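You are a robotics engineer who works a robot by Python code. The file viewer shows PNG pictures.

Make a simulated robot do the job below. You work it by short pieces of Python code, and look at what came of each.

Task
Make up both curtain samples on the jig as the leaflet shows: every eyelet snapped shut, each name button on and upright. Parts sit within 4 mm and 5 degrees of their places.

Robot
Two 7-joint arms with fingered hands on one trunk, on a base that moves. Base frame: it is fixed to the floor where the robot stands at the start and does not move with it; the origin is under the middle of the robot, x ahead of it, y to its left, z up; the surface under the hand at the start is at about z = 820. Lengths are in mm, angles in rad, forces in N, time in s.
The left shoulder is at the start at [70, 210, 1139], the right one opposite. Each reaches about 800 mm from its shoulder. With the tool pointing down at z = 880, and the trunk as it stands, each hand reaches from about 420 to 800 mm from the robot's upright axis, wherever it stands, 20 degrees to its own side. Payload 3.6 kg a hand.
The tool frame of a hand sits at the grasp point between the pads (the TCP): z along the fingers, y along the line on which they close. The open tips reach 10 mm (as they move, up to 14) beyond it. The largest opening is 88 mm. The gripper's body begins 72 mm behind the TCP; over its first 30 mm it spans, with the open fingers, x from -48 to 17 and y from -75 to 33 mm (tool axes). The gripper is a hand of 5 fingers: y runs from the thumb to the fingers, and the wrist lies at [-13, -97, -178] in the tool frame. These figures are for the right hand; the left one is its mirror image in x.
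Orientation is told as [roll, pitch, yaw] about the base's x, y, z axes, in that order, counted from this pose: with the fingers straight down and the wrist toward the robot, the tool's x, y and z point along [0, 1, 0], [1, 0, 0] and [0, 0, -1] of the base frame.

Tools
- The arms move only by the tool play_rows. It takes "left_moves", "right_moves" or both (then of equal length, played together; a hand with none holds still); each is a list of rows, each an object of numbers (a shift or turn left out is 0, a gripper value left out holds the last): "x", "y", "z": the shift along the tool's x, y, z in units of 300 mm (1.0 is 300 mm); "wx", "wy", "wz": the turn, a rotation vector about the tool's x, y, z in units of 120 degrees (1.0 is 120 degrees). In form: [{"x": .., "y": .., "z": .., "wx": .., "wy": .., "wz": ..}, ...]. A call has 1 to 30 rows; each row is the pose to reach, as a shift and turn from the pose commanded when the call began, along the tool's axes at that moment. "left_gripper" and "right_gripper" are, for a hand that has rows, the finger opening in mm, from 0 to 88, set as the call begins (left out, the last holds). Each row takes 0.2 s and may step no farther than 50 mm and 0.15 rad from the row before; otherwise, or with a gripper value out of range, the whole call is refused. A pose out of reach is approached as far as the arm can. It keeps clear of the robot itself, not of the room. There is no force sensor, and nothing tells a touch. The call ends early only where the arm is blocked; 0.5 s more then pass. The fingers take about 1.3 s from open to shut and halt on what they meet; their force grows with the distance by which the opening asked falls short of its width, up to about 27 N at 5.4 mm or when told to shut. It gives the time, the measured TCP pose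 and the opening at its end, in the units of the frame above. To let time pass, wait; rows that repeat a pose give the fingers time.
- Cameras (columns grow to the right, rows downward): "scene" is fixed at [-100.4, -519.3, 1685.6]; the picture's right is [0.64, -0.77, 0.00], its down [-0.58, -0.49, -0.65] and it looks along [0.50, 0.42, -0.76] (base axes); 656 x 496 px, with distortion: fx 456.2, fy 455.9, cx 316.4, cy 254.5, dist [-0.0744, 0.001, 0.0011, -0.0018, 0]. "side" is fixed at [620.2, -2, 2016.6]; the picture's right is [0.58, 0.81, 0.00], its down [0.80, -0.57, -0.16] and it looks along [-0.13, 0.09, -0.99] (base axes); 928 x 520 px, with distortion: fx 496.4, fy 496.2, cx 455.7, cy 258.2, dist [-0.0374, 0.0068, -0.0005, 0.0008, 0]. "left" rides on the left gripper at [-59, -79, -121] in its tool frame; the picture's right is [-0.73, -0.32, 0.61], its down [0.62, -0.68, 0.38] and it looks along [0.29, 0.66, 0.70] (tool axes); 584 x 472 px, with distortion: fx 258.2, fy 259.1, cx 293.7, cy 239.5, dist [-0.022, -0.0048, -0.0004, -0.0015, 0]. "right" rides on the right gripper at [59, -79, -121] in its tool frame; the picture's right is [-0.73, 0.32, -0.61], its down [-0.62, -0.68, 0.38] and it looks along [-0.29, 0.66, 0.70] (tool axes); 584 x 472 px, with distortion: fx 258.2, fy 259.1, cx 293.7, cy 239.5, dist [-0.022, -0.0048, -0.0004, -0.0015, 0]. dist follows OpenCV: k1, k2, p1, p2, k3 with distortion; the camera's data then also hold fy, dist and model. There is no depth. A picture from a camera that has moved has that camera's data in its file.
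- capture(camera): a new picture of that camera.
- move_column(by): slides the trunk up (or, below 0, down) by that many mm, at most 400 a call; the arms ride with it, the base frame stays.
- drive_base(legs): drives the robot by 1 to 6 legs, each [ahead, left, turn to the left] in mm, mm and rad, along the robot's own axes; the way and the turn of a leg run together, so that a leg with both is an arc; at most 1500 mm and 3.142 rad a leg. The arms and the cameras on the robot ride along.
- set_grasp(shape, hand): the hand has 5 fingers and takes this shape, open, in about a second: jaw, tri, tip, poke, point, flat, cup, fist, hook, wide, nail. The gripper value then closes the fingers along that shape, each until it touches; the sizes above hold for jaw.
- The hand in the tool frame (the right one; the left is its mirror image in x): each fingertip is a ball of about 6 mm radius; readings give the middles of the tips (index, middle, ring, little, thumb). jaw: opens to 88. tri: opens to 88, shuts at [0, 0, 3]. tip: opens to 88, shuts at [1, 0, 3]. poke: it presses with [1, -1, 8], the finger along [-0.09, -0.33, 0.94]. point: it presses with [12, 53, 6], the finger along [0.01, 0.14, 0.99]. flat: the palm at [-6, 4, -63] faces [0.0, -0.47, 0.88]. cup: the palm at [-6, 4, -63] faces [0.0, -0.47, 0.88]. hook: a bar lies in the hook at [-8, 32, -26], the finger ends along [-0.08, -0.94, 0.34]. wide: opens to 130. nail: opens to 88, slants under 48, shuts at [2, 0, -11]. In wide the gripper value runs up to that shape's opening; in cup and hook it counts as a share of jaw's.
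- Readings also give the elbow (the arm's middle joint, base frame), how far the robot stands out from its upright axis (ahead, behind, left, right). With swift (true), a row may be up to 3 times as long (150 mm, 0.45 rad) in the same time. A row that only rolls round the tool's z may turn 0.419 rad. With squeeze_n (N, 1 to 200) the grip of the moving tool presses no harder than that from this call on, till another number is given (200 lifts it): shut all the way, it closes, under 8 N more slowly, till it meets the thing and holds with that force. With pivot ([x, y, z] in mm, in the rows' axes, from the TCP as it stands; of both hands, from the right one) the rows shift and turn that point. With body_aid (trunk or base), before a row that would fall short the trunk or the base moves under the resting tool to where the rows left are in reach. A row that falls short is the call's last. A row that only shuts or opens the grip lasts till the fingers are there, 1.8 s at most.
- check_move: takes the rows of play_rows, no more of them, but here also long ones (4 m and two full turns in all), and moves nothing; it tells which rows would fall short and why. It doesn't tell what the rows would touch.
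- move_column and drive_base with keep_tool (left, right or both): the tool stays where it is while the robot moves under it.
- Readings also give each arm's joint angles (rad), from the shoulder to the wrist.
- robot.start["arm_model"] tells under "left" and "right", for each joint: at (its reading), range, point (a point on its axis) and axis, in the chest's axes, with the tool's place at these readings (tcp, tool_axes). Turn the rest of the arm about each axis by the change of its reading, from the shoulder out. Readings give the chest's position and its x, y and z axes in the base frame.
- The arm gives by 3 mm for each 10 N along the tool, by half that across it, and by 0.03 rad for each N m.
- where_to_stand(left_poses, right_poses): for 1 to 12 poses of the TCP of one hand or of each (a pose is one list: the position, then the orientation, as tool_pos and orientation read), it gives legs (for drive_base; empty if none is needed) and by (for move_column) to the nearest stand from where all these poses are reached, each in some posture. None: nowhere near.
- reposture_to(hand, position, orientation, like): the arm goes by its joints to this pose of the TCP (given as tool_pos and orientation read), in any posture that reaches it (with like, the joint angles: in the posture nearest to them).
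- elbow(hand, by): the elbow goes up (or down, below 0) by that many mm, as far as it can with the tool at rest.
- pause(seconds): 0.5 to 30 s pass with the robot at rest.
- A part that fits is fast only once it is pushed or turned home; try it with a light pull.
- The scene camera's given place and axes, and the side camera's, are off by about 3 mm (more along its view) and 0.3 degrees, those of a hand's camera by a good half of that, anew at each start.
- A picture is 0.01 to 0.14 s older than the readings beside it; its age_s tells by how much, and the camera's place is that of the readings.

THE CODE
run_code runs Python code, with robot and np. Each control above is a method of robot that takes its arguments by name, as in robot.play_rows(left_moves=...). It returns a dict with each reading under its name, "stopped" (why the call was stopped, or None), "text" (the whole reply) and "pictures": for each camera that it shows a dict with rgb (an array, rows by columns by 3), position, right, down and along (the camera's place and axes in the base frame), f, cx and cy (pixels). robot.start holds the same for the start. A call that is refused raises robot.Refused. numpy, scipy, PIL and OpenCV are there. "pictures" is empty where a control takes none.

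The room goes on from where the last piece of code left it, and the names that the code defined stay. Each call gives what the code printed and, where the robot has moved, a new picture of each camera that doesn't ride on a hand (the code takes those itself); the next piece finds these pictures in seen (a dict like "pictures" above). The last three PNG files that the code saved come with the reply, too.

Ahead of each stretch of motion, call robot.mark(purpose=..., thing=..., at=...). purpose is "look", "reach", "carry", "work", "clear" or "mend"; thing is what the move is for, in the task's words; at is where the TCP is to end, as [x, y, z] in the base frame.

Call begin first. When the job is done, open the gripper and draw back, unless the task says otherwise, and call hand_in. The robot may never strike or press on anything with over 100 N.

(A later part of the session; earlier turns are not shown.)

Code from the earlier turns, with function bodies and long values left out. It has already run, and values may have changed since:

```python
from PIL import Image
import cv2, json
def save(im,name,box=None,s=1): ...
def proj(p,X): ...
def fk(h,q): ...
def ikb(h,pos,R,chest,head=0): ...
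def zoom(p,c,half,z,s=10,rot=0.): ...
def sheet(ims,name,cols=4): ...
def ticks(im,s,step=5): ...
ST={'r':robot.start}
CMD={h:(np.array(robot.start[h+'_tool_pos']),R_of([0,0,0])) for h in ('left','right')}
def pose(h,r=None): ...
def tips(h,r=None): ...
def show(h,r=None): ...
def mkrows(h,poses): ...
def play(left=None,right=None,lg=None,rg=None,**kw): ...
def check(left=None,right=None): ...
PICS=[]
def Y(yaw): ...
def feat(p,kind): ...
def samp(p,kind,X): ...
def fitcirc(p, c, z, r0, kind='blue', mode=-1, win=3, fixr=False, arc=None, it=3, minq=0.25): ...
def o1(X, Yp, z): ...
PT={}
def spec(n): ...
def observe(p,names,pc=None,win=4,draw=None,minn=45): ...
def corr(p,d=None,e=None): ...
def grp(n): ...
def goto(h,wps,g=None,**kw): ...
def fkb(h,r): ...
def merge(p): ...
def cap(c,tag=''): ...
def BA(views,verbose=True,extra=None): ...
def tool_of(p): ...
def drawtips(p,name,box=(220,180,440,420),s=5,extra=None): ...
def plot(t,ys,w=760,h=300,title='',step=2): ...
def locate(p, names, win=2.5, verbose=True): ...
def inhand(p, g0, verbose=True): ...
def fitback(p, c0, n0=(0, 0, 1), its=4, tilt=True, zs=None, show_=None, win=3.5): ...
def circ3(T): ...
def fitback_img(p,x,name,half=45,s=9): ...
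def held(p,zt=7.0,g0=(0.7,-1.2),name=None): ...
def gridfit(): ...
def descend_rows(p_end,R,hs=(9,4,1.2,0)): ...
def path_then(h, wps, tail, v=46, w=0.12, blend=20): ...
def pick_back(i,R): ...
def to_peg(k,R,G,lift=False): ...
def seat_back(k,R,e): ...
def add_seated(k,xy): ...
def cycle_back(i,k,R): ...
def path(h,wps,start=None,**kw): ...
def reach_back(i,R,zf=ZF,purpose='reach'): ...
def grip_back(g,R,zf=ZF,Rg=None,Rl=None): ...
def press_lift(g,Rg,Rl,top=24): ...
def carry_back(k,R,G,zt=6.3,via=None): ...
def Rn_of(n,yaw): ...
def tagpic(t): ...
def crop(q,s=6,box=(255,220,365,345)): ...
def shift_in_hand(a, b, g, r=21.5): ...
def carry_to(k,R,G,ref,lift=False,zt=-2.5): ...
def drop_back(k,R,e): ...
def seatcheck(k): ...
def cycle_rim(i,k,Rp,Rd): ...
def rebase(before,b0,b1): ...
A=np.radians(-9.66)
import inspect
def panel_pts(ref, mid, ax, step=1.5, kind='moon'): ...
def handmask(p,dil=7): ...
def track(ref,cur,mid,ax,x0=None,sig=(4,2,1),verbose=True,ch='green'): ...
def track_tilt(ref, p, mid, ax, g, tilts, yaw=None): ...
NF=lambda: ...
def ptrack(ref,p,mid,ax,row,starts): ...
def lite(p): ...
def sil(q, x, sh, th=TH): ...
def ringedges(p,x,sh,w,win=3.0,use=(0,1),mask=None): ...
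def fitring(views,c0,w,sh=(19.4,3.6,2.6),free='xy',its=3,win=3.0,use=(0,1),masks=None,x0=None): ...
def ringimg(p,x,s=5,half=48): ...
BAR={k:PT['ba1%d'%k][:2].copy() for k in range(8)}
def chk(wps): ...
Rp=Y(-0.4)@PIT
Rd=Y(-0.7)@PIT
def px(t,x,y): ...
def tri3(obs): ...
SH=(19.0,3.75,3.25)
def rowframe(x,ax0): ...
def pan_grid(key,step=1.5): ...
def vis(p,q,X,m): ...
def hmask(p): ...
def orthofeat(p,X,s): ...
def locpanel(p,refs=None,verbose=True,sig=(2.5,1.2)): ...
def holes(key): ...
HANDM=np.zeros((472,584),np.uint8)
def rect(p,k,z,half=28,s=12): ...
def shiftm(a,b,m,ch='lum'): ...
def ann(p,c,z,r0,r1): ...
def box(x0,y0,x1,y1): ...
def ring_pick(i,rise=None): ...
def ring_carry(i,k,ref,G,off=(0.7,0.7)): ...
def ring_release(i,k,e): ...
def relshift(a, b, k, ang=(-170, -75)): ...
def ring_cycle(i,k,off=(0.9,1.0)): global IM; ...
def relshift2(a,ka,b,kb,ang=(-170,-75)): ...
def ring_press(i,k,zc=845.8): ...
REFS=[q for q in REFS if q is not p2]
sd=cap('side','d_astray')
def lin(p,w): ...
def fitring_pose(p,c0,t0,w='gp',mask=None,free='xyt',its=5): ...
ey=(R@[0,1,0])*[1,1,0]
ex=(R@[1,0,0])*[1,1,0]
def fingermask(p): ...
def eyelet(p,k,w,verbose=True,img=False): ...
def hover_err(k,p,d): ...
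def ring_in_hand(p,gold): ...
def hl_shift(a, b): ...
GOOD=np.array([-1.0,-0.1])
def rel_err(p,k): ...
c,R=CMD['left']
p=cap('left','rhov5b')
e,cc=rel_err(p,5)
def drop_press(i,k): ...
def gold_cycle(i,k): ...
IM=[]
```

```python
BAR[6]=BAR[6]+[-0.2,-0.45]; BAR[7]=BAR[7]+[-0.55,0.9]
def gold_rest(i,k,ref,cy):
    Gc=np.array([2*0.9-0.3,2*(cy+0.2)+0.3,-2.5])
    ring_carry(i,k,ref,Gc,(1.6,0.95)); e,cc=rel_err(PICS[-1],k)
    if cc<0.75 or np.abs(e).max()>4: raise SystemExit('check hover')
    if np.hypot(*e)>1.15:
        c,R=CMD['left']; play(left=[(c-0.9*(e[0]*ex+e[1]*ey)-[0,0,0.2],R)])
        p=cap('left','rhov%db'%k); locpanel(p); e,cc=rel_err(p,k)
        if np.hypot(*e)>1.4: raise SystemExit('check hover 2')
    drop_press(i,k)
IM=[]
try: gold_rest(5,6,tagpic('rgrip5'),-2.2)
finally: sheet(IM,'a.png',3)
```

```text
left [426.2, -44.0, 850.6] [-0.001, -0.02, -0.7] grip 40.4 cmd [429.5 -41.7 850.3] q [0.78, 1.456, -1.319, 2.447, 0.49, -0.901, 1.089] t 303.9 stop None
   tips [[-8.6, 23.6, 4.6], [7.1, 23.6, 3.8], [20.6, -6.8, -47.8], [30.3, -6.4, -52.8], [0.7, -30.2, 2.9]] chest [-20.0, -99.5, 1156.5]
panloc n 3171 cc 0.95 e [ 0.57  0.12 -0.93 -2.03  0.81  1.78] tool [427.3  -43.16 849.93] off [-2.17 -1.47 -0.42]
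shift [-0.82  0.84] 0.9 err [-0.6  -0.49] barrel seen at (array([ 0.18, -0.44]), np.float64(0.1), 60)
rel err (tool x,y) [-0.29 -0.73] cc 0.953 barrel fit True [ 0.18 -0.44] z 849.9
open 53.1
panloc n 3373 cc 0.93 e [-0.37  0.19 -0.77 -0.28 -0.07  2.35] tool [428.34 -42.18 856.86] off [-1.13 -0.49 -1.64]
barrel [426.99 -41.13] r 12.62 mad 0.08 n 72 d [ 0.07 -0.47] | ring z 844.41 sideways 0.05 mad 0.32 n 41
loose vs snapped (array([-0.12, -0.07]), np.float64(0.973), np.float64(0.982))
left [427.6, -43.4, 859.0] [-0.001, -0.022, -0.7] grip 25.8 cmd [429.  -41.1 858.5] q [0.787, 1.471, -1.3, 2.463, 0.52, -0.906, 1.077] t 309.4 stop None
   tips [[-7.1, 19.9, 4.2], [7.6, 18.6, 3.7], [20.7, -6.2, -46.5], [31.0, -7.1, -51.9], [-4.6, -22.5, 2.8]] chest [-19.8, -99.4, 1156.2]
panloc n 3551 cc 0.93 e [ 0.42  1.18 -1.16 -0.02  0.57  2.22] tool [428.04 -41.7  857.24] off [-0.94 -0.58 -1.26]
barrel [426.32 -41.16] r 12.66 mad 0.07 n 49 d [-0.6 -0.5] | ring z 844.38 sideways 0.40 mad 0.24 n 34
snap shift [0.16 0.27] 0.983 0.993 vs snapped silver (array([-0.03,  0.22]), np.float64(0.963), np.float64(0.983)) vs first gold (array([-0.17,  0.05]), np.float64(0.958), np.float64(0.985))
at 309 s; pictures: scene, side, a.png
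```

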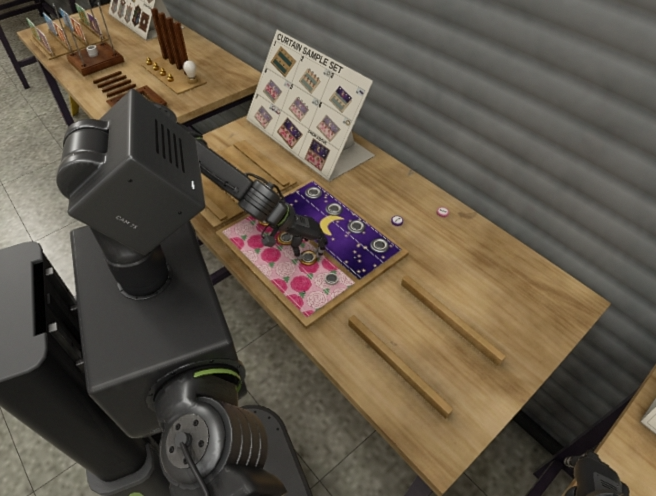

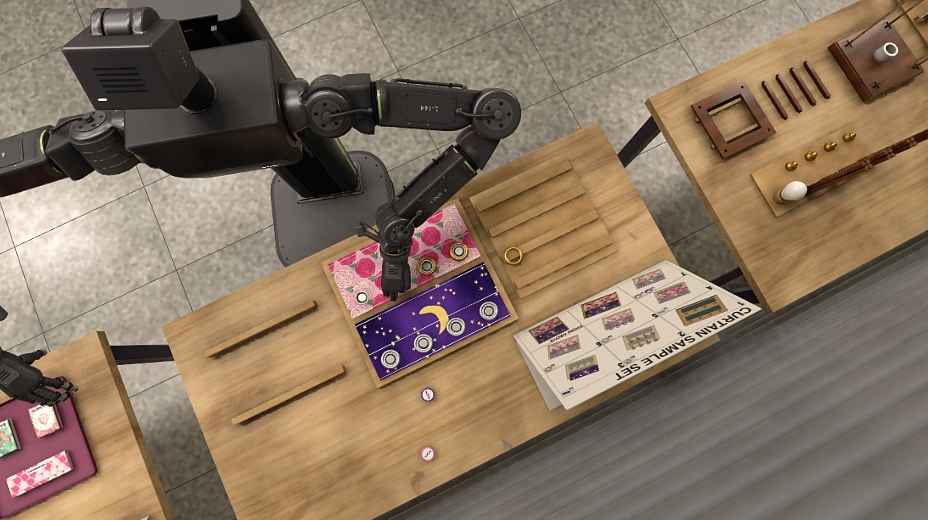

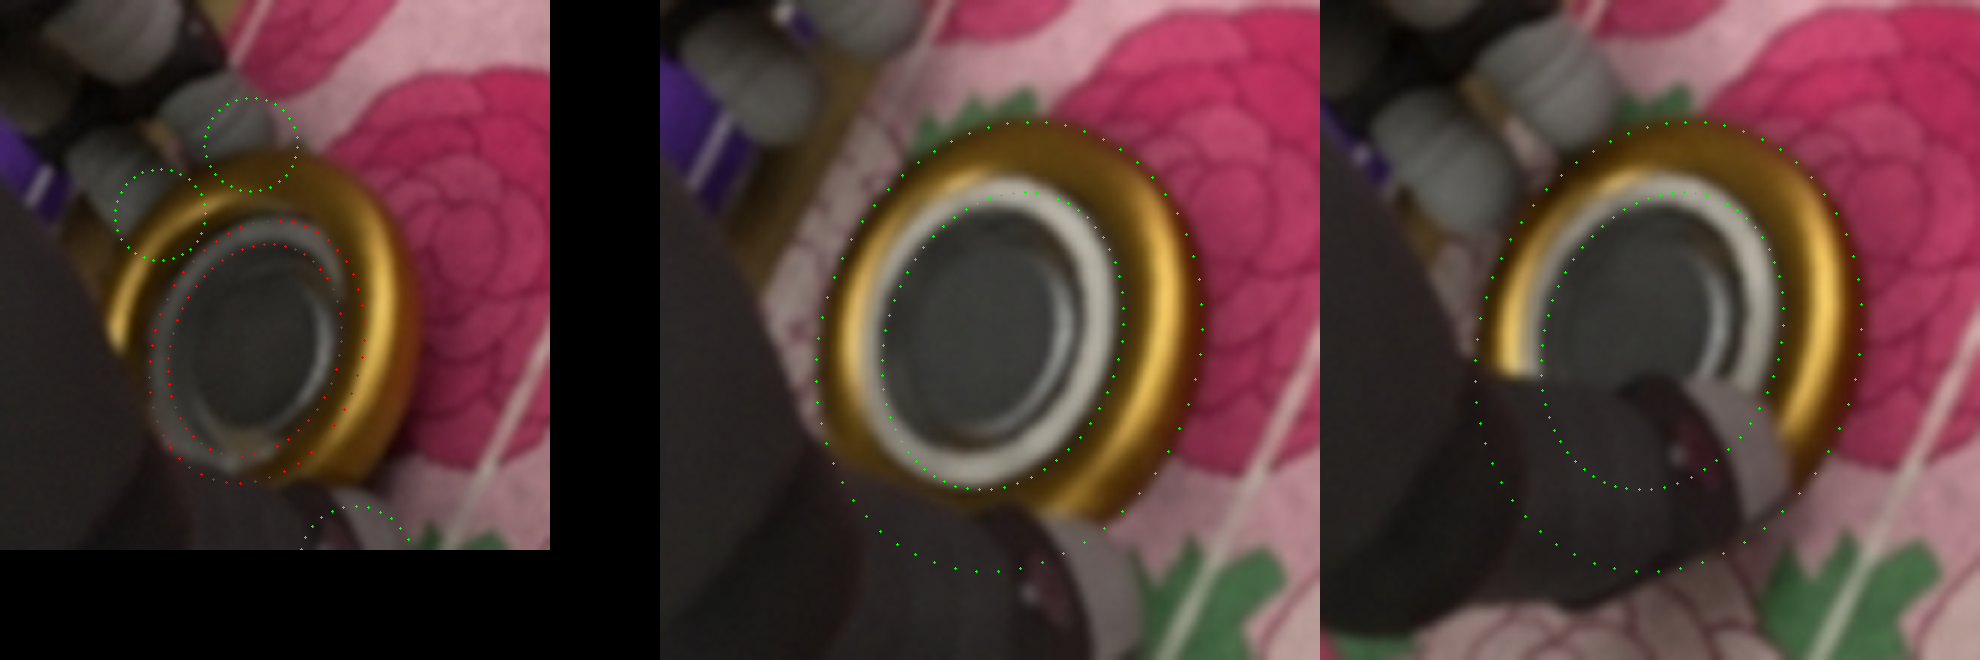

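```python
def conc(p,k,w='gp',dbg=False):
    # ring's outer edge and the barrel's two edges, each as a circle, on fixed arcs
    q=corr(p); out={}
    f=fitcirc(q,BAR[k],847.7,12.6,kind='lum',mode=1,win=2.2); c=f['c'][:2]
    a=p['rgb'].astype(float); p['Fsat']=cv2.GaussianBlur(a[...,2],(0,0),0.01); q['Fsat']=p['Fsat']
    fi=fitcirc(q,c,847.7,12.63,kind='lum',mode=1,win=1.2,fixr=True,arc=(-170,10))
    fo=fitcirc(q,c,847.7,15.4,kind='blue',mode=-1,win=1.2,arc=(-170,10))
    fo2=fitcirc(q,c,847.7,15.5,kind='blue',mode=-1,win=1.2,fixr=True,arc=(-170,10))
    y,mad,n=fitring([p],np.r_[c,844.45],w,sh=SH,free='xy',use=(0,),masks=[fingermask(p)|CM(p,c)],win=2)
    return y[:2]-fi['c'][:2],y[:2]-fo2['c'][:2],round(fo['r'],2),round(mad,2),n
def CM(p,c):
    # hide the arc that the thumb covers in any of the pictures
    m=np.zeros((472,584),np.uint8); th=np.radians(np.linspace(50,200,30)); P=np.r_[[np.r_[c,845]],np.c_[c[0]+40*np.cos(th),c[1]+40*np.sin(th),845+0*th]]
    cv2.fillPoly(m,[proj(lite(p),P).astype(np.int32)],1); return m>0
for t,k in (('rprs4',4),('rrel5',5),('rprs5',5),('rrel6',6),('rprs6',6)):
    print(t,conc(tagpic(t),k),[relshift2(tagpic('rprs6'),6,tagpic(t),k,ang=a)[0] for a in((-170,-75),(-178,-110),(-170,20))])
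sheet([rect(tagpic(t),k,847.7,s=9) for t,k in (('rprs4',4),('rrel5',5),('rprs5',5),('rrel6',6),('rprs6',6))],'a.png',3)
```

```text
rprs4 (array([-0.22,  0.41]), array([-0.06,  0.51]), np.float64(15.58), np.float64(0.2), 26) [array([0.14, 0.03]), array([ 0.18, -0.07]), array([0.16, 0.04])]
rrel5 (array([-0.23,  0.45]), array([-0.1 ,  0.64]), np.float64(15.61), np.float64(0.1), 31) [array([-0.13,  0.2 ]), array([-0.12,  0.17]), array([-0.13,  0.21])]
rprs5 (array([0.05, 0.44]), array([0.24, 0.53]), np.float64(15.5), np.float64(0.22), 29) [array([-0.06,  0.21]), array([-0.05,  0.19]), array([-0.01,  0.14])]
rrel6 (array([-0.37, -0.05]), array([-0.24,  0.05]), np.float64(15.46), np.float64(0.25), 32) [array([-0.07, -0.31]), array([-0.06, -0.33]), array([-0.1 , -0.28])]
rprs6 (array([-0.17,  0.34]), array([0.  , 0.46]), np.float64(15.46), np.float64(0.09), 25) [array([0., 0.]), array([0., 0.]), array([0., 0.])]
at 309 s; pictures: a.png
```

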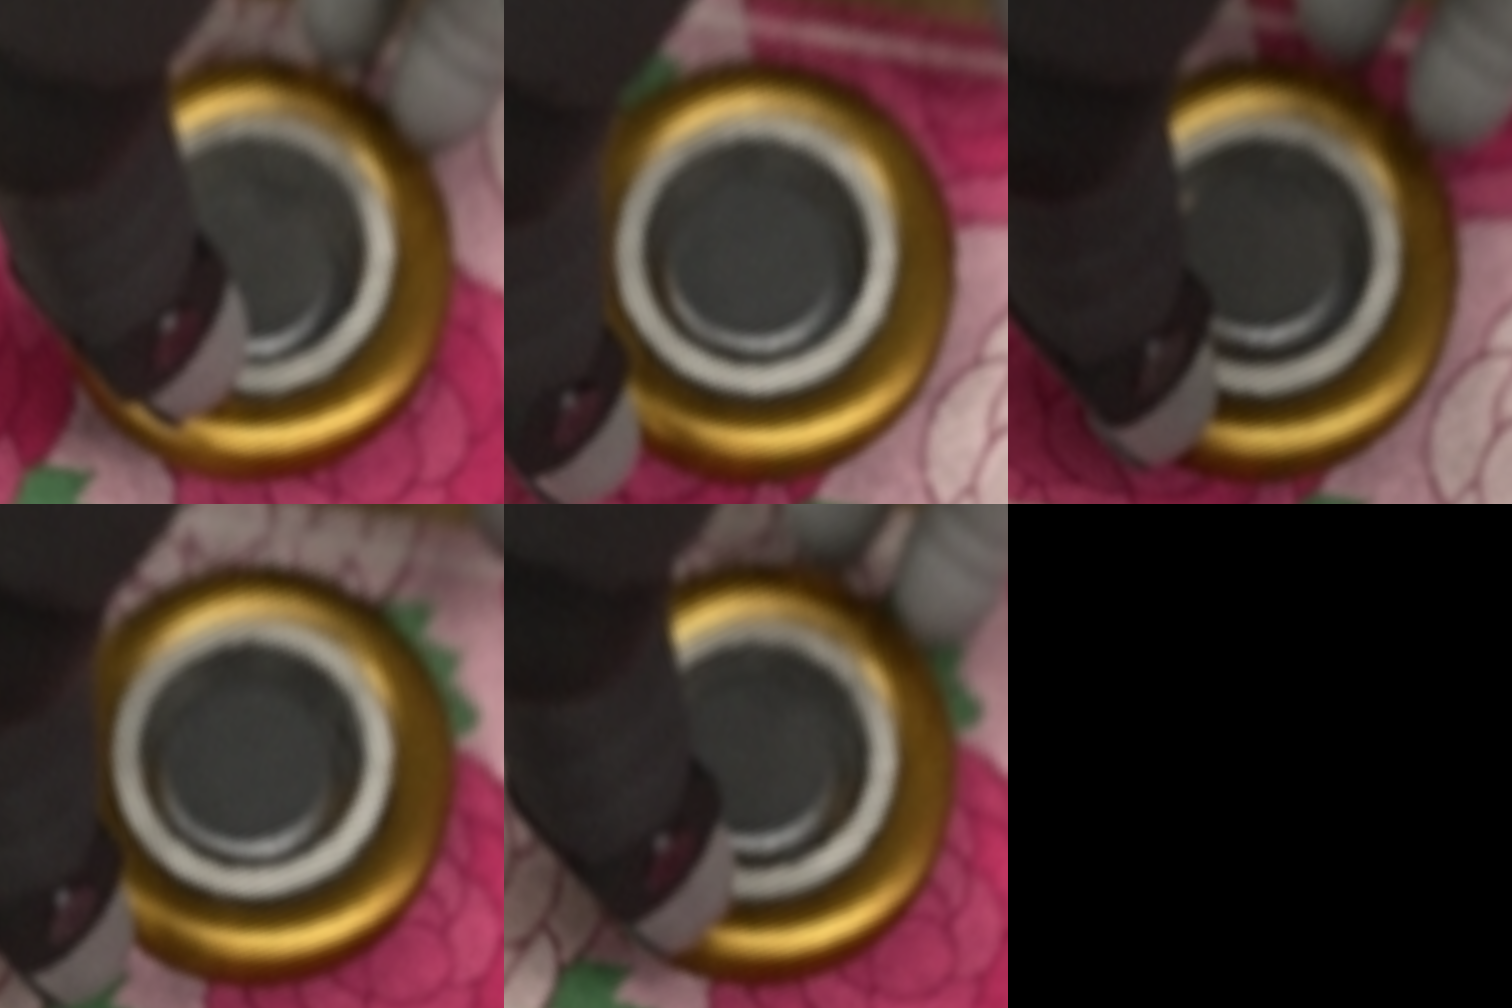

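```python
b=PT['ri0'][:2]; r=chk([(CMD['left'][0]+[0,0,14],Rd),(np.r_[b,872],Rp),(np.r_[b,836],Rp),(np.r_[b,868],Rp),(np.r_[BAR[7],868],Rd),(np.r_[BAR[7],845],Rd),(np.r_[BAR[7],860],Rd)]); print(r)
for t in ('rrel6','rprs6'):
    f=fitcirc(corr(tagpic(t)),BAR[7],847.7,12.6,kind='lum',mode=1,win=2.5); print(t,f['c'][:2]-BAR[7],round(f['r'],2),round(f['mad'],2),f['n'])
BAR[7]=f['c'][:2].copy()
src=inspect.getsource(ring_pick).replace("np.abs(G[:2]).max()>2.5","np.abs(G[:2]).max()>3.6"); exec(src)
IM=[]
if 'every' in r:
    try:
        OFFP=np.array([1.0,0.6,0.8])
        ref,G=ring_pick(0); cy=0.5*(circ3(ST['r']['left_fingertips'])[0][1]+G[1]+0.6); gold_rest(0,7,ref,cy)
    finally: sheet(IM,'a.png',3)
```

```text
every row is in reach
rrel6 [ 0.04 -0.16] 12.58 0.09 72
rprs6 [-0.02 -0.18] 12.58 0.09 72
left [539.6, 227.3, 837.6] [-0.003, -0.026, -0.4] grip 54.2 cmd [540.2 227.8 837.7] q [0.515, 1.874, -1.285, 1.84, 1.562, -0.12, 0.14] t 312.4 stop None
   tips [[-6.7, 33.2, 3.3], [6.4, 32.7, 2.6], [20.7, -6.2, -46.5], [31.0, -7.1, -51.9], [0.5, -34.8, 3.5]] chest [-19.6, -98.6, 1155.0]
ring [539.09 227.07] 0.7 76 moved [-0.51 -0.43] tool [ 0.28 -0.22 -1.74]
grip 40.6 (array([ 0.15, -0.45]), np.float64(27.152836310309887))
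gripped [-0.17 -1.03 -2.52] 0.3 64
left [411.2, -125.2, 852.2] [-0.001, -0.018, -0.701] grip 41.0 cmd [ 413.9 -124.   850.3] q [0.846, 1.121, -1.323, 2.423, 0.459, -1.213, 1.157] t 317.4 stop None
   tips [[-6.8, 25.8, 3.9], [6.6, 25.3, 2.9], [20.9, -5.2, -49.3], [31.0, -7.5, -53.9], [0.1, -27.7, 2.0]] chest [-17.9, -100.4, 1153.5]
panloc n 1870 cc 0.92 e [ 0.83  0.5  -1.07 -0.39 -0.52  1.08] tool [ 412.53 -124.9   850.8 ] off [-1.35 -0.93  0.5 ]
shift [-0.21  0.05] 0.86 err [0.21 0.05] barrel seen at (array([-0.03, -0.5 ]), np.float64(0.1), 55)
rel err (tool x,y) [-0.4   0.24] cc 0.931 barrel fit True [-0.03 -0.5 ] z 850.8
open 51.9
panloc n 2149 cc 0.85 e [ 0.71  0.67 -1.11  0.72 -0.78 -0.33] tool [ 412.72 -124.34  857.3 ] off [-1.15 -0.38 -1.2 ]
barrel [ 412.55 -124.67] r 12.61 mad 0.08 n 72 d [-0.12 -0.6 ] | ring z 843.93 sideways 0.62 mad 0.15 n 38
loose vs snapped (array([-0.14,  0.28]), np.float64(0.977), np.float64(0.961))
left [414.0, -125.6, 857.4] [0.001, -0.018, -0.701] grip 26.4 cmd [ 414.1 -124.   858.5] q [0.853, 1.126, -1.304, 2.429, 0.483, -1.222, 1.147] t 323.0 stop None
   tips [[-7.4, 19.3, 2.9], [7.3, 18.7, 2.7], [21.1, -6.3, -46.8], [30.1, -6.9, -51.8], [0.0, -21.0, 2.7]] chest [-17.8, -100.7, 1153.4]
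panloc n 2188 cc 0.89 e [ 0.69 -0.02 -0.56 -0.01 -0.87  0.61] tool [ 414.22 -125.34  856.55] off [ 0.14 -1.32 -1.95]
barrel [ 412.78 -124.87] r 12.66 mad 0.06 n 52 d [ 0.11 -0.8 ] | ring z 844.42 sideways 0.68 mad 0.21 n 35
snap shift [0.09 0.22] 0.99 0.997 vs snapped silver (array([-0.04,  0.49]), np.float64(0.983), np.float64(0.971)) vs first gold (array([-0.15,  0.23]), np.float64(0.977), np.float64(0.987))
at 323 s; pictures: scene, side, a.png
```

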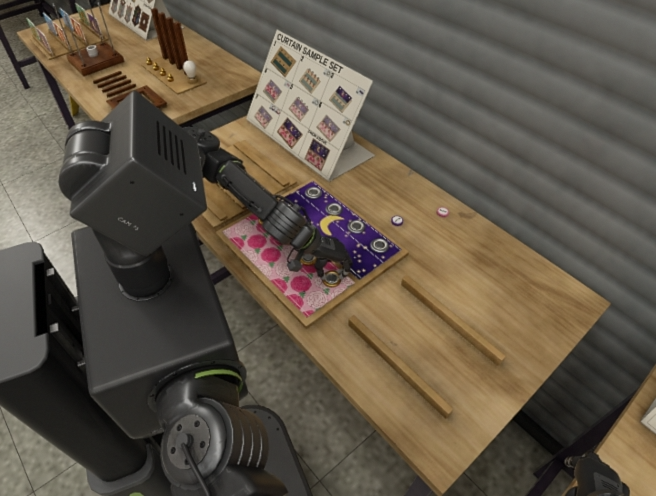

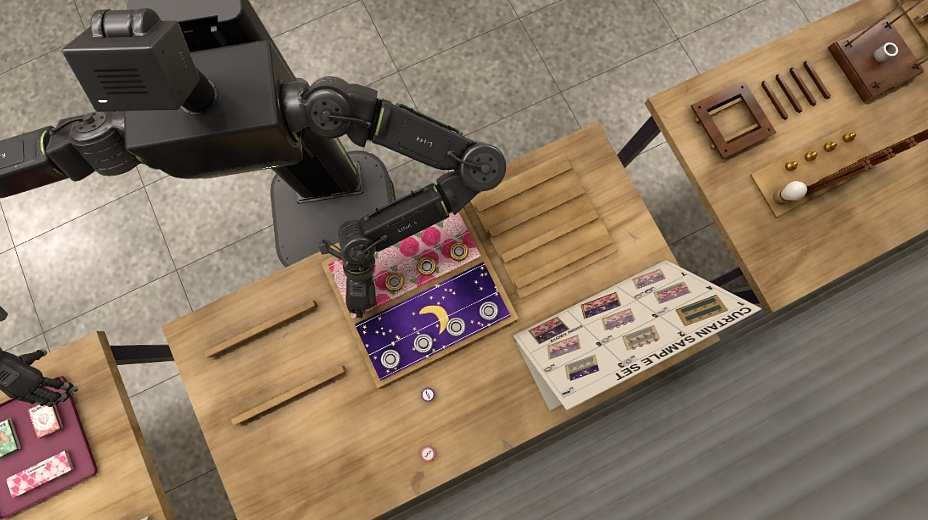

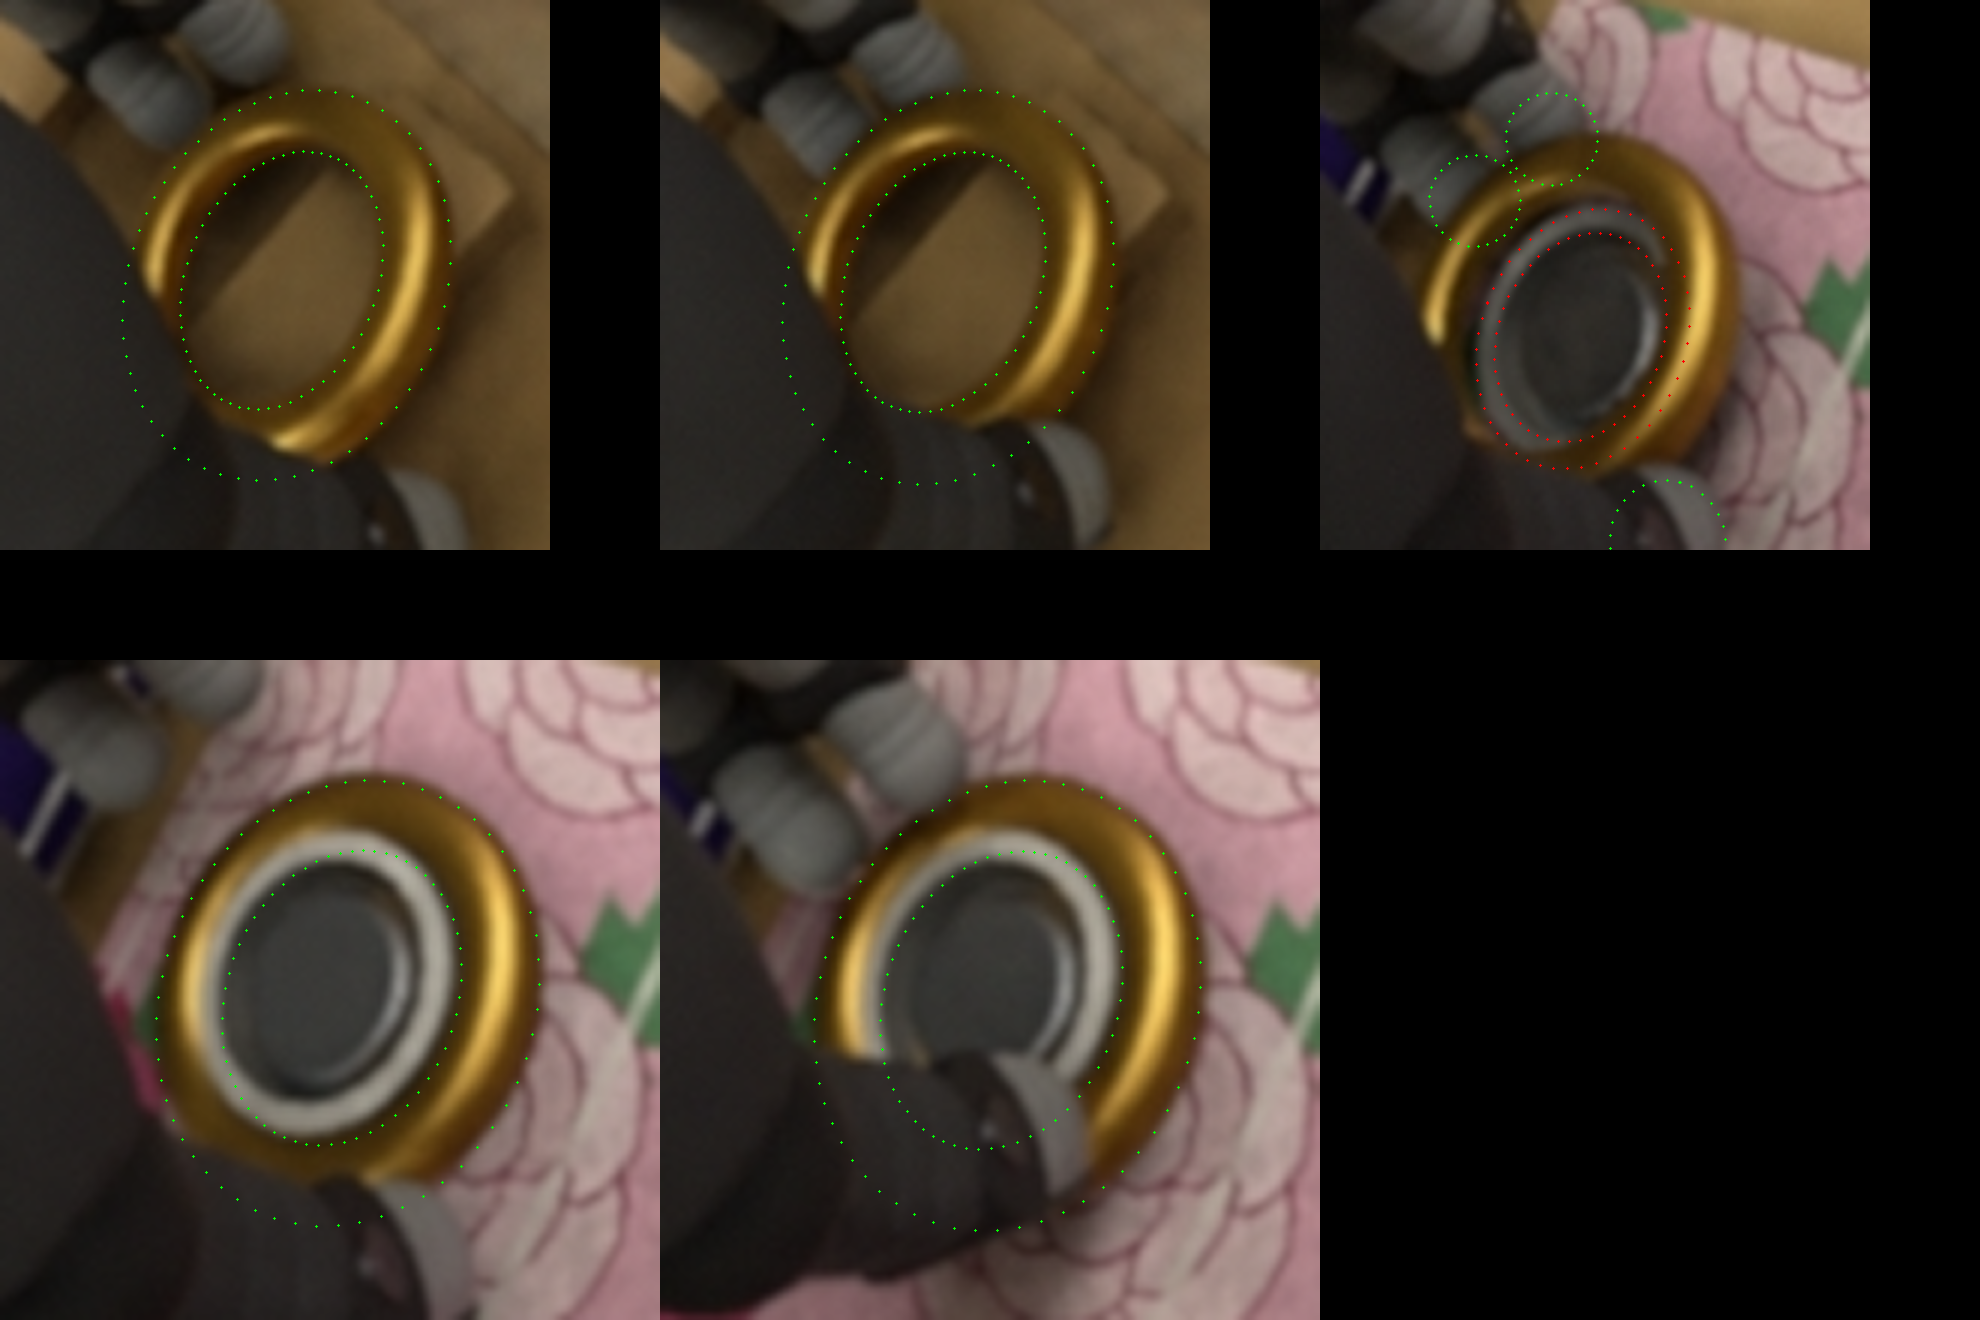

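```python
c,R=CMD['left']; xy=c[:2]+[-0.6,0.6]
robot.mark(purpose='work',thing='gold ring: light pull to see that it is snapped shut',at=[float(xy[0]),float(xy[1]),849.])
play(left=[(np.r_[xy,z],R) for z in (858.5,856.5,851.5,848.8,848.3)],lg=53); show('left')
play(left=[CMD['left']],lg=36,squeeze_n=8); show('left')
pa=cap('left','gpull0')
play(left=[(np.r_[xy,z],R) for z in (851,853.3)]); show('left')
pb=cap('left','gpull1'); locpanel(pa)
c7=BAR[7]; c6=BAR[6]
for n,m in (('ring7',ann(pa,c7,847.5,17.5,23)&~fingermask(pa)),('barrel7',ann(pa,c7,847.7,11.5,15.5)&~fingermask(pa)),('peg7',ann(pa,c7,846.3,0,10.5)),('panel near 7',ann(pa,c7,841.7,32,42)&box(340,230,400,330)),('ring6',ann(pa,c6,847.5,17.5,23)),('barrel6',ann(pa,c6,847.7,11.5,15.5)),('peg6',ann(pa,c6,846.3,0,10.5))):
    print(n,m.sum(),shiftm(pa,pb,m))
sheet([crop(q,3,(200,150,480,472)) for q in (pa,pb)],'a.png')
```

```text
left [411.2, -124.8, 849.9] [-0.001, -0.018, -0.701] grip 52.0 cmd [ 413.5 -123.4  848.3] q [0.834, 1.122, -1.312, 2.421, 0.457, -1.21, 1.152] t 324.9 stop None
   tips [[-7.1, 32.0, 2.9], [6.5, 32.2, 2.9], [21.1, -6.2, -47.3], [30.1, -6.9, -51.8], [0.5, -32.1, 2.4]] chest [-18.4, -100.4, 1153.6]
left [411.5, -125.3, 850.0] [0.001, -0.017, -0.701] grip 39.3 cmd [ 413.5 -123.4  848.3] q [0.834, 1.121, -1.312, 2.419, 0.461, -1.211, 1.152] t 326.7 stop None
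   tips [[-7.7, 24.0, 2.9], [6.8, 25.1, 2.4], [20.5, -5.7, -53.1], [29.6, -6.8, -58.3], [0.0, -28.5, 1.6]] chest [-18.3, -100.5, 1153.5]
left [413.3, -124.4, 854.8] [0.003, -0.02, -0.699] grip 34.3 cmd [ 413.5 -123.4  853.3] q [0.841, 1.127, -1.306, 2.428, 0.469, -1.215, 1.15] t 327.7 stop None
   tips [[-7.0, 19.5, 3.4], [6.9, 22.9, 3.1], [21.1, -3.7, -53.9], [31.1, -5.1, -58.2], [0.3, -23.3, 2.0]] chest [-18.1, -100.5, 1153.5]
panloc n 1821 cc 1.00 e [-0.02 -0.23 -0.91 -0.82  0.72  0.74] tool [ 412.25 -124.72  849.53] off [-1.23 -1.3  -3.77]
ring7 840 (array([4.27, 1.08]), np.float64(0.982))
barrel7 695 (array([4.54, 0.74]), np.float64(0.929))
peg7 832 (array([4.49, 0.51]), np.float64(0.91))
panel near 7 1862 (array([4.17, 0.66]), np.float64(0.971))
ring6 1741 (array([ 5.7 , -2.29]), np.float64(0.961))
barrel6 877 (array([ 5.79, -2.21]), np.float64(0.971))
peg6 912 (array([ 5.91, -2.35]), np.float64(0.982))
at 328 s; pictures: scene, side, a.png
```

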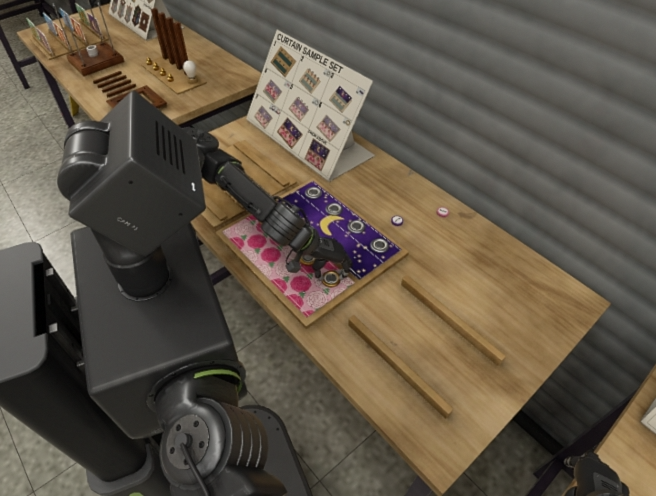

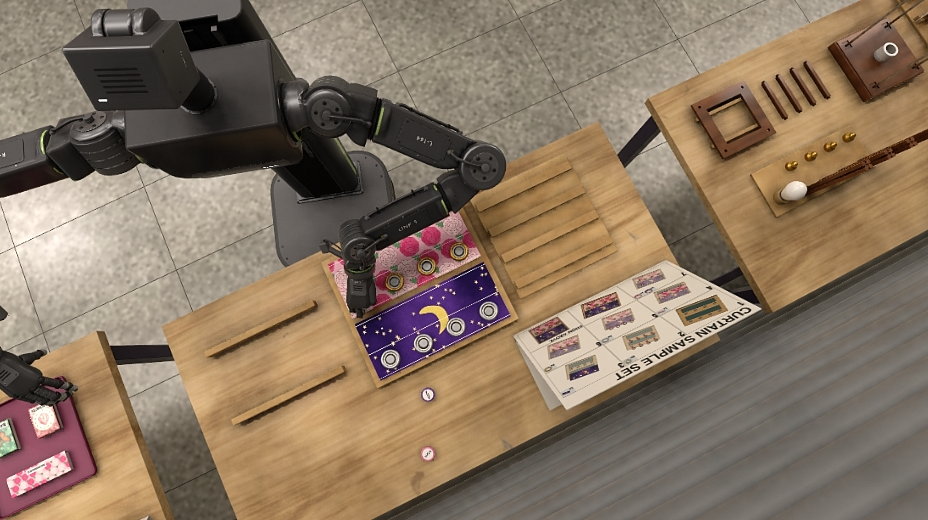

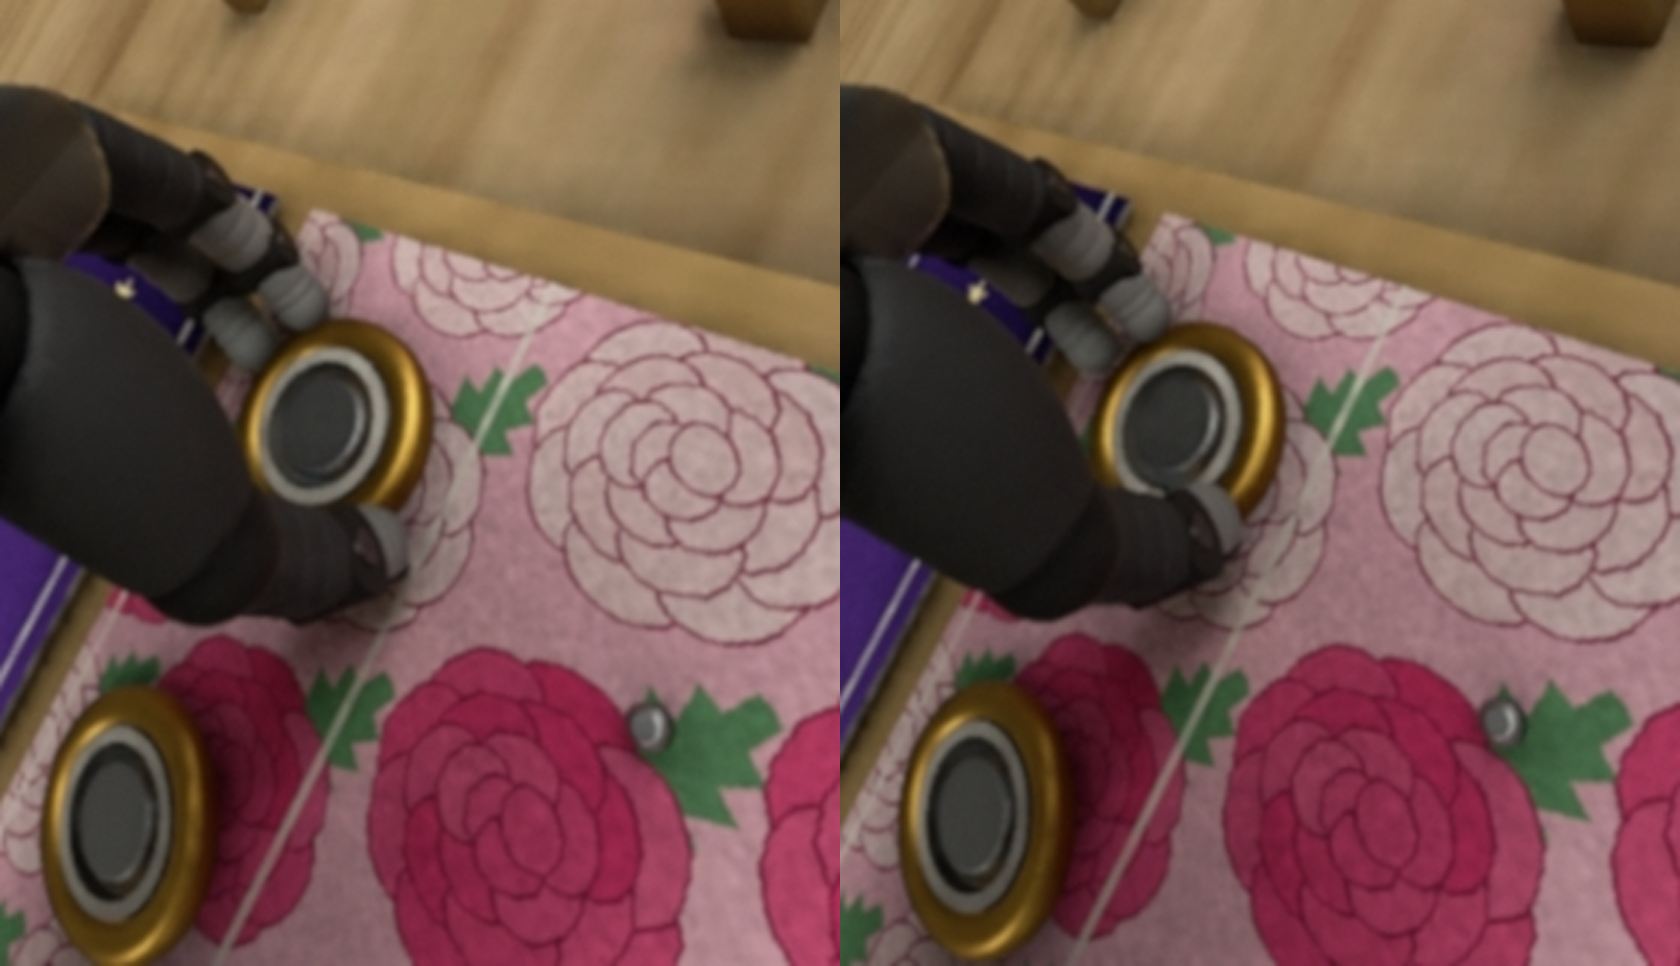

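```python
locpanel(pb)
for t in ('rrel7','rprs7','gpull0','gpull1'):
    q=tagpic(t); f=fitcirc(corr(q),BAR[7],847.7,12.6,kind='lum',mode=1,win=2.2)
    print(t,relshift2(tagpic('rprs7'),7,q,7),conc(q,7)[:2],'barrel',f['c'][:2])
for t in ('rhov7','rrel7','rprs7','gpull0','gpull1'):
    print('ring6 in',t,end=' '); eyelet(tagpic(t),6,'gp')
for t in ('rhov6','rrel6','rprs6'):
    print('ring5 in',t,end=' '); eyelet(tagpic(t),5,'gp')
for t in ('rhov5','rrel5','rprs5'):
    print('ring4 in',t,end=' '); eyelet(tagpic(t),4,'gp')
sheet([rect(tagpic(t),7,847.7,s=8) for t in ('rrel7','rprs7','gpull0','gpull1')]+[rect(tagpic('rprs%d'%(k+1)),k,847.7,s=8) for k in (4,5,6)],'a.png',4)
```

```text
panloc n 1909 cc 1.00 e [ 0.07  0.42 -1.08 -0.95  0.39  1.24] tool [ 412.83 -123.75  853.14] off [-0.65 -0.33 -0.16]
rrel7 (array([-0.13, -0.2 ]), np.float64(0.989), np.float64(0.996)) (array([-0.37,  0.45]), array([-0.2 ,  0.59])) barrel [ 412.55 -124.67]
rprs7 (array([0., 0.]), np.float64(1.0), np.float64(1.0)) (array([-0.08,  0.6 ]), array([0.12, 0.72])) barrel [ 412.78 -124.87]
gpull0 (array([-0.17,  0.01]), np.float64(0.984), np.float64(0.993)) (array([-0.04,  0.49]), array([0.15, 0.69])) barrel [ 411.84 -124.11]
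gpull1 (array([-0.07,  0.01]), np.float64(0.982), np.float64(0.993)) (array([-0.01,  0.59]), array([0.08, 0.77])) barrel [ 411.85 -123.85]
ring6 in rhov7 barrel [426.17 -41.63] r 12.62 mad 0.06 n 72 d [-0.75 -0.97] | ring z 844.35 sideways 0.07 mad 0.20 n 50
ring6 in rrel7 barrel [426.21 -41.73] r 12.64 mad 0.02 n 72 d [-0.7  -1.07] | ring z 844.35 sideways 0.01 mad 0.20 n 53
ring6 in rprs7 barrel [426.08 -41.68] r 12.63 mad 0.02 n 72 d [-0.84 -1.02] | ring z 844.45 sideways -0.01 mad 0.28 n 51
ring6 in gpull0 barrel [425.99 -41.73] r 12.60 mad 0.06 n 72 d [-0.92 -1.07] | ring z 844.35 sideways 0.15 mad 0.20 n 51
ring6 in gpull1 barrel [426.15 -41.83] r 12.64 mad 0.09 n 72 d [-0.76 -1.17] | ring z 844.37 sideways 0.14 mad 0.18 n 53
ring5 in rhov6 barrel [439.69  42.54] r 12.58 mad 0.03 n 72 d [-1.27 -0.35] | ring z 844.47 sideways 0.27 mad 0.20 n 47
ring5 in rrel6 barrel [439.82  42.48] r 12.61 mad 0.02 n 72 d [-1.14 -0.41] | ring z 844.65 sideways 0.23 mad 0.20 n 49
ring5 in rprs6 barrel [439.86  42.52] r 12.60 mad 0.02 n 72 d [-1.1  -0.38] | ring z 844.64 sideways 0.20 mad 0.21 n 50
ring4 in rhov5 barrel [455.07 125.93] r 12.67 mad 0.05 n 72 d [ 0.67 -0.7 ] | ring z 844.47 sideways 0.14 mad 0.20 n 55
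ring4 in rrel5 barrel [455.13 125.98] r 12.68 mad 0.08 n 72 d [ 0.73 -0.65] | ring z 844.50 sideways 0.08 mad 0.21 n 51
ring4 in rprs5 barrel [455.26 125.89] r 12.69 mad 0.09 n 72 d [ 0.86 -0.74] | ring z 844.48 sideways 0.15 mad 0.29 n 53
at 328 s; pictures: a.png
```

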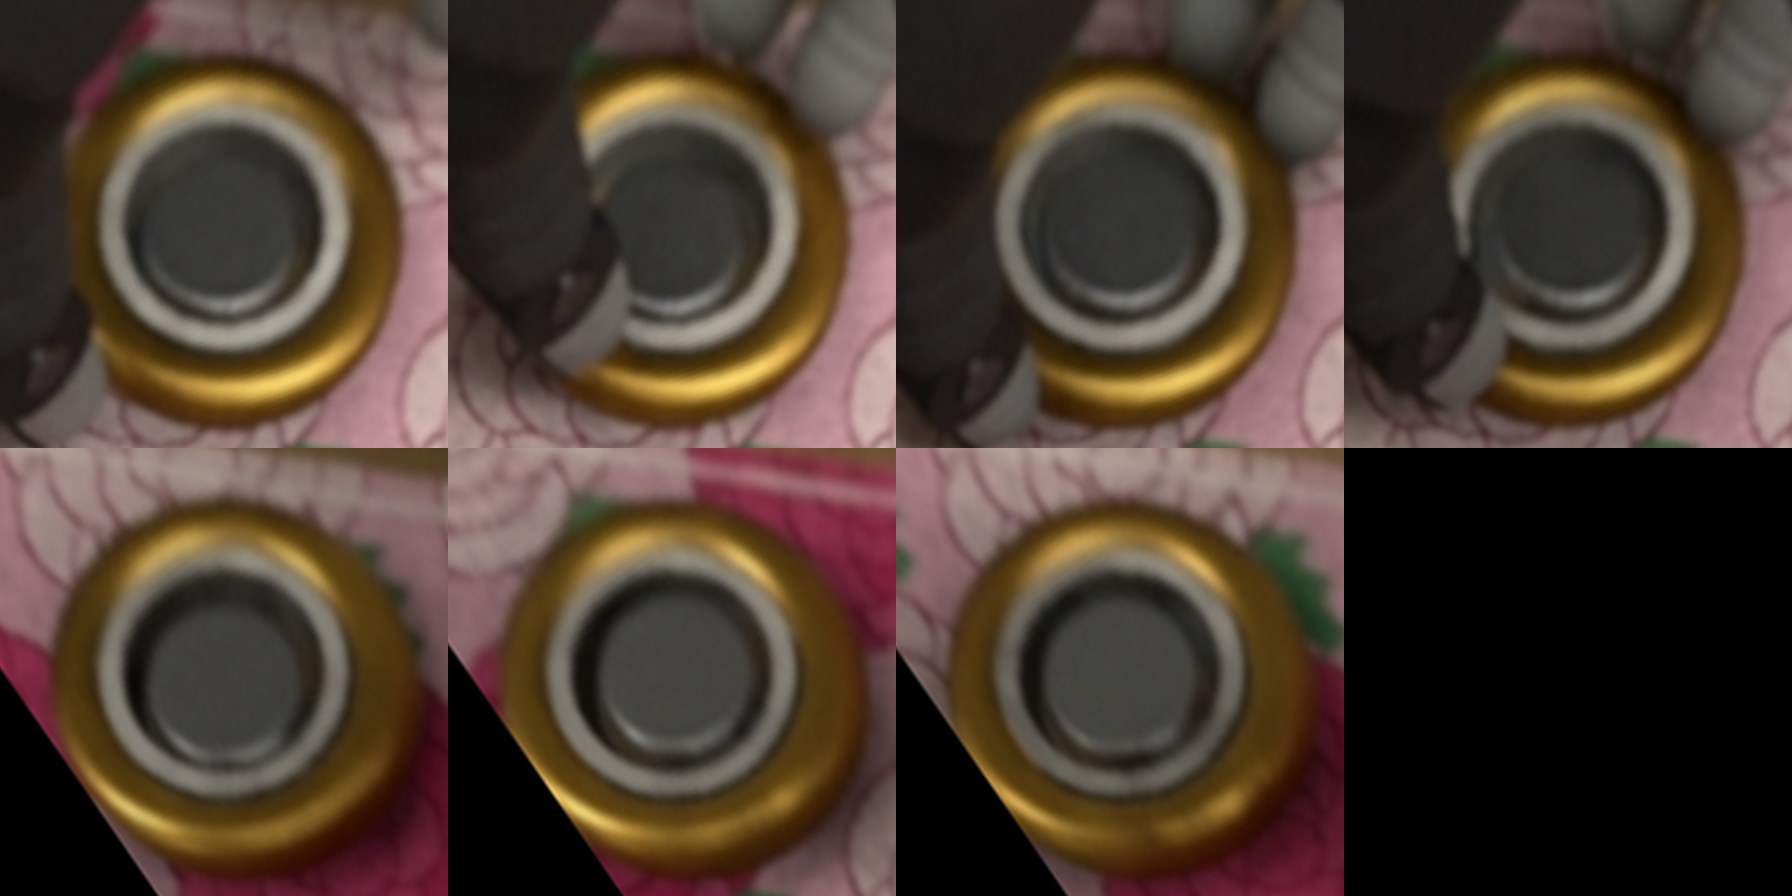

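```python
def views_of(X,maxd=700,cams=('left','right')):
    out=[]
    for q in PICS:
        if q['cam'] not in cams: continue
        c=lite(q); d=X-c['position']
        if d@c['along']<0.5*np.linalg.norm(d): continue
        u=proj(c,X); H,W=q['rgb'].shape[:2]
        if not(12<u[0]<W-12 and 12<u[1]<H-12) or np.linalg.norm(d)>maxd: continue
        if q['cam']=='left' and HANDM[int(u[1]),int(u[0])]: continue
        out.append((np.linalg.norm(d),q,u))
    out.sort(key=lambda r:r[0]); return out
ims=[]
for n in ('bm','br'):
    vs=views_of(PT[n]); print(n,PT[n],[(int(d),q['tag'],q['cam'][0]) for d,q,u in vs[:12]])
    for d,q,u in vs[:7]: ims.append(zoom(corr(q),PT[n],24,PT[n][2],s=5,rot=A))
    ims.append(zoom(corr(sd),PT[n],24,PT[n][2],s=5,rot=A))
sheet(ims,'a.png',8)
```

```text
bm [ 687.23 -128.33  830.43] [(274, 'seat1', 'l'), (275, 'hov1', 'l'), (278, 'rhov1', 'l'), (280, 'rrel1', 'l'), (282, 'rprs1', 'l'), (320, 'seat0', 'l'), (321, 'hov0', 'l'), (324, 'rhov0', 'l'), (325, 'rprs0', 'l'), (327, 'rrel0', 'l'), (344, 'leave', 'l'), (388, 'seat6', 'l')]
br [ 795.62 -204.75  830.43] [(366, 'seat2', 'l'), (367, 'hov2', 'l'), (368, 'rhov2', 'l'), (371, 'rrel2', 'l'), (371, 'rprs2', 'l'), (394, 'overrose', 'l'), (395, 'seat1', 'l'), (395, 'hov1', 'l'), (398, 'rhov1', 'l'), (400, 'rrel1', 'l'), (401, 'rprs1', 'l'), (440, 'seat0', 'l')]
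at 328 s; pictures: a.png
```

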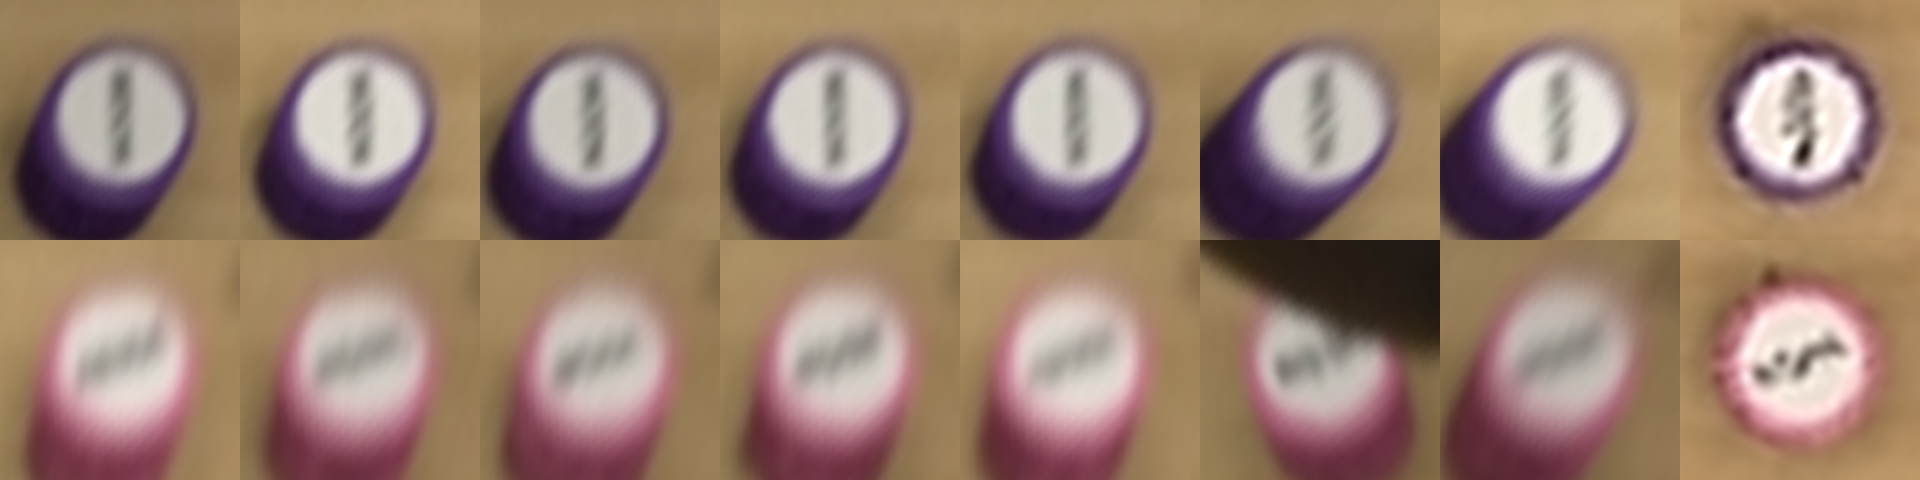

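```python
q=tagpic('overrose'); c=lite(q); u=proj(c,PT['bm']); print(u,np.linalg.norm(PT['bm']-c['position']))
save(q['rgb'],'a.png',None,2)
ims=[zoom(corr(q),PT['bm'],24,830.4,s=10,rot=A)]
# stack all views on the white face for a sharper picture
def stack(n,vs,s=10):
    acc=[]
    for d,q,u in vs:
        f=fitcirc(corr(q),PT[n],830.4,13,kind='green',mode=-1,win=2.5,fixr=True)
        if f is None or f['n']<55: continue
        acc.append(zoom(corr(q),f['c'],24,830.4,s=s,rot=A).astype(np.float32))
    m=np.mean(acc,0); m=m+2.0*(m-cv2.GaussianBlur(m,(0,0),14)); print(n,len(acc)); return np.clip(m,0,255).astype(np.uint8)
ims+= [stack('bm',views_of(PT['bm'],330)),stack('br',views_of(PT['br'],402))]
sheet(ims,'b.png')
```

```text
[207.34 463.47] 324.91364482128705
bm 10
br 11
at 328 s; pictures: a.png, b.png
```

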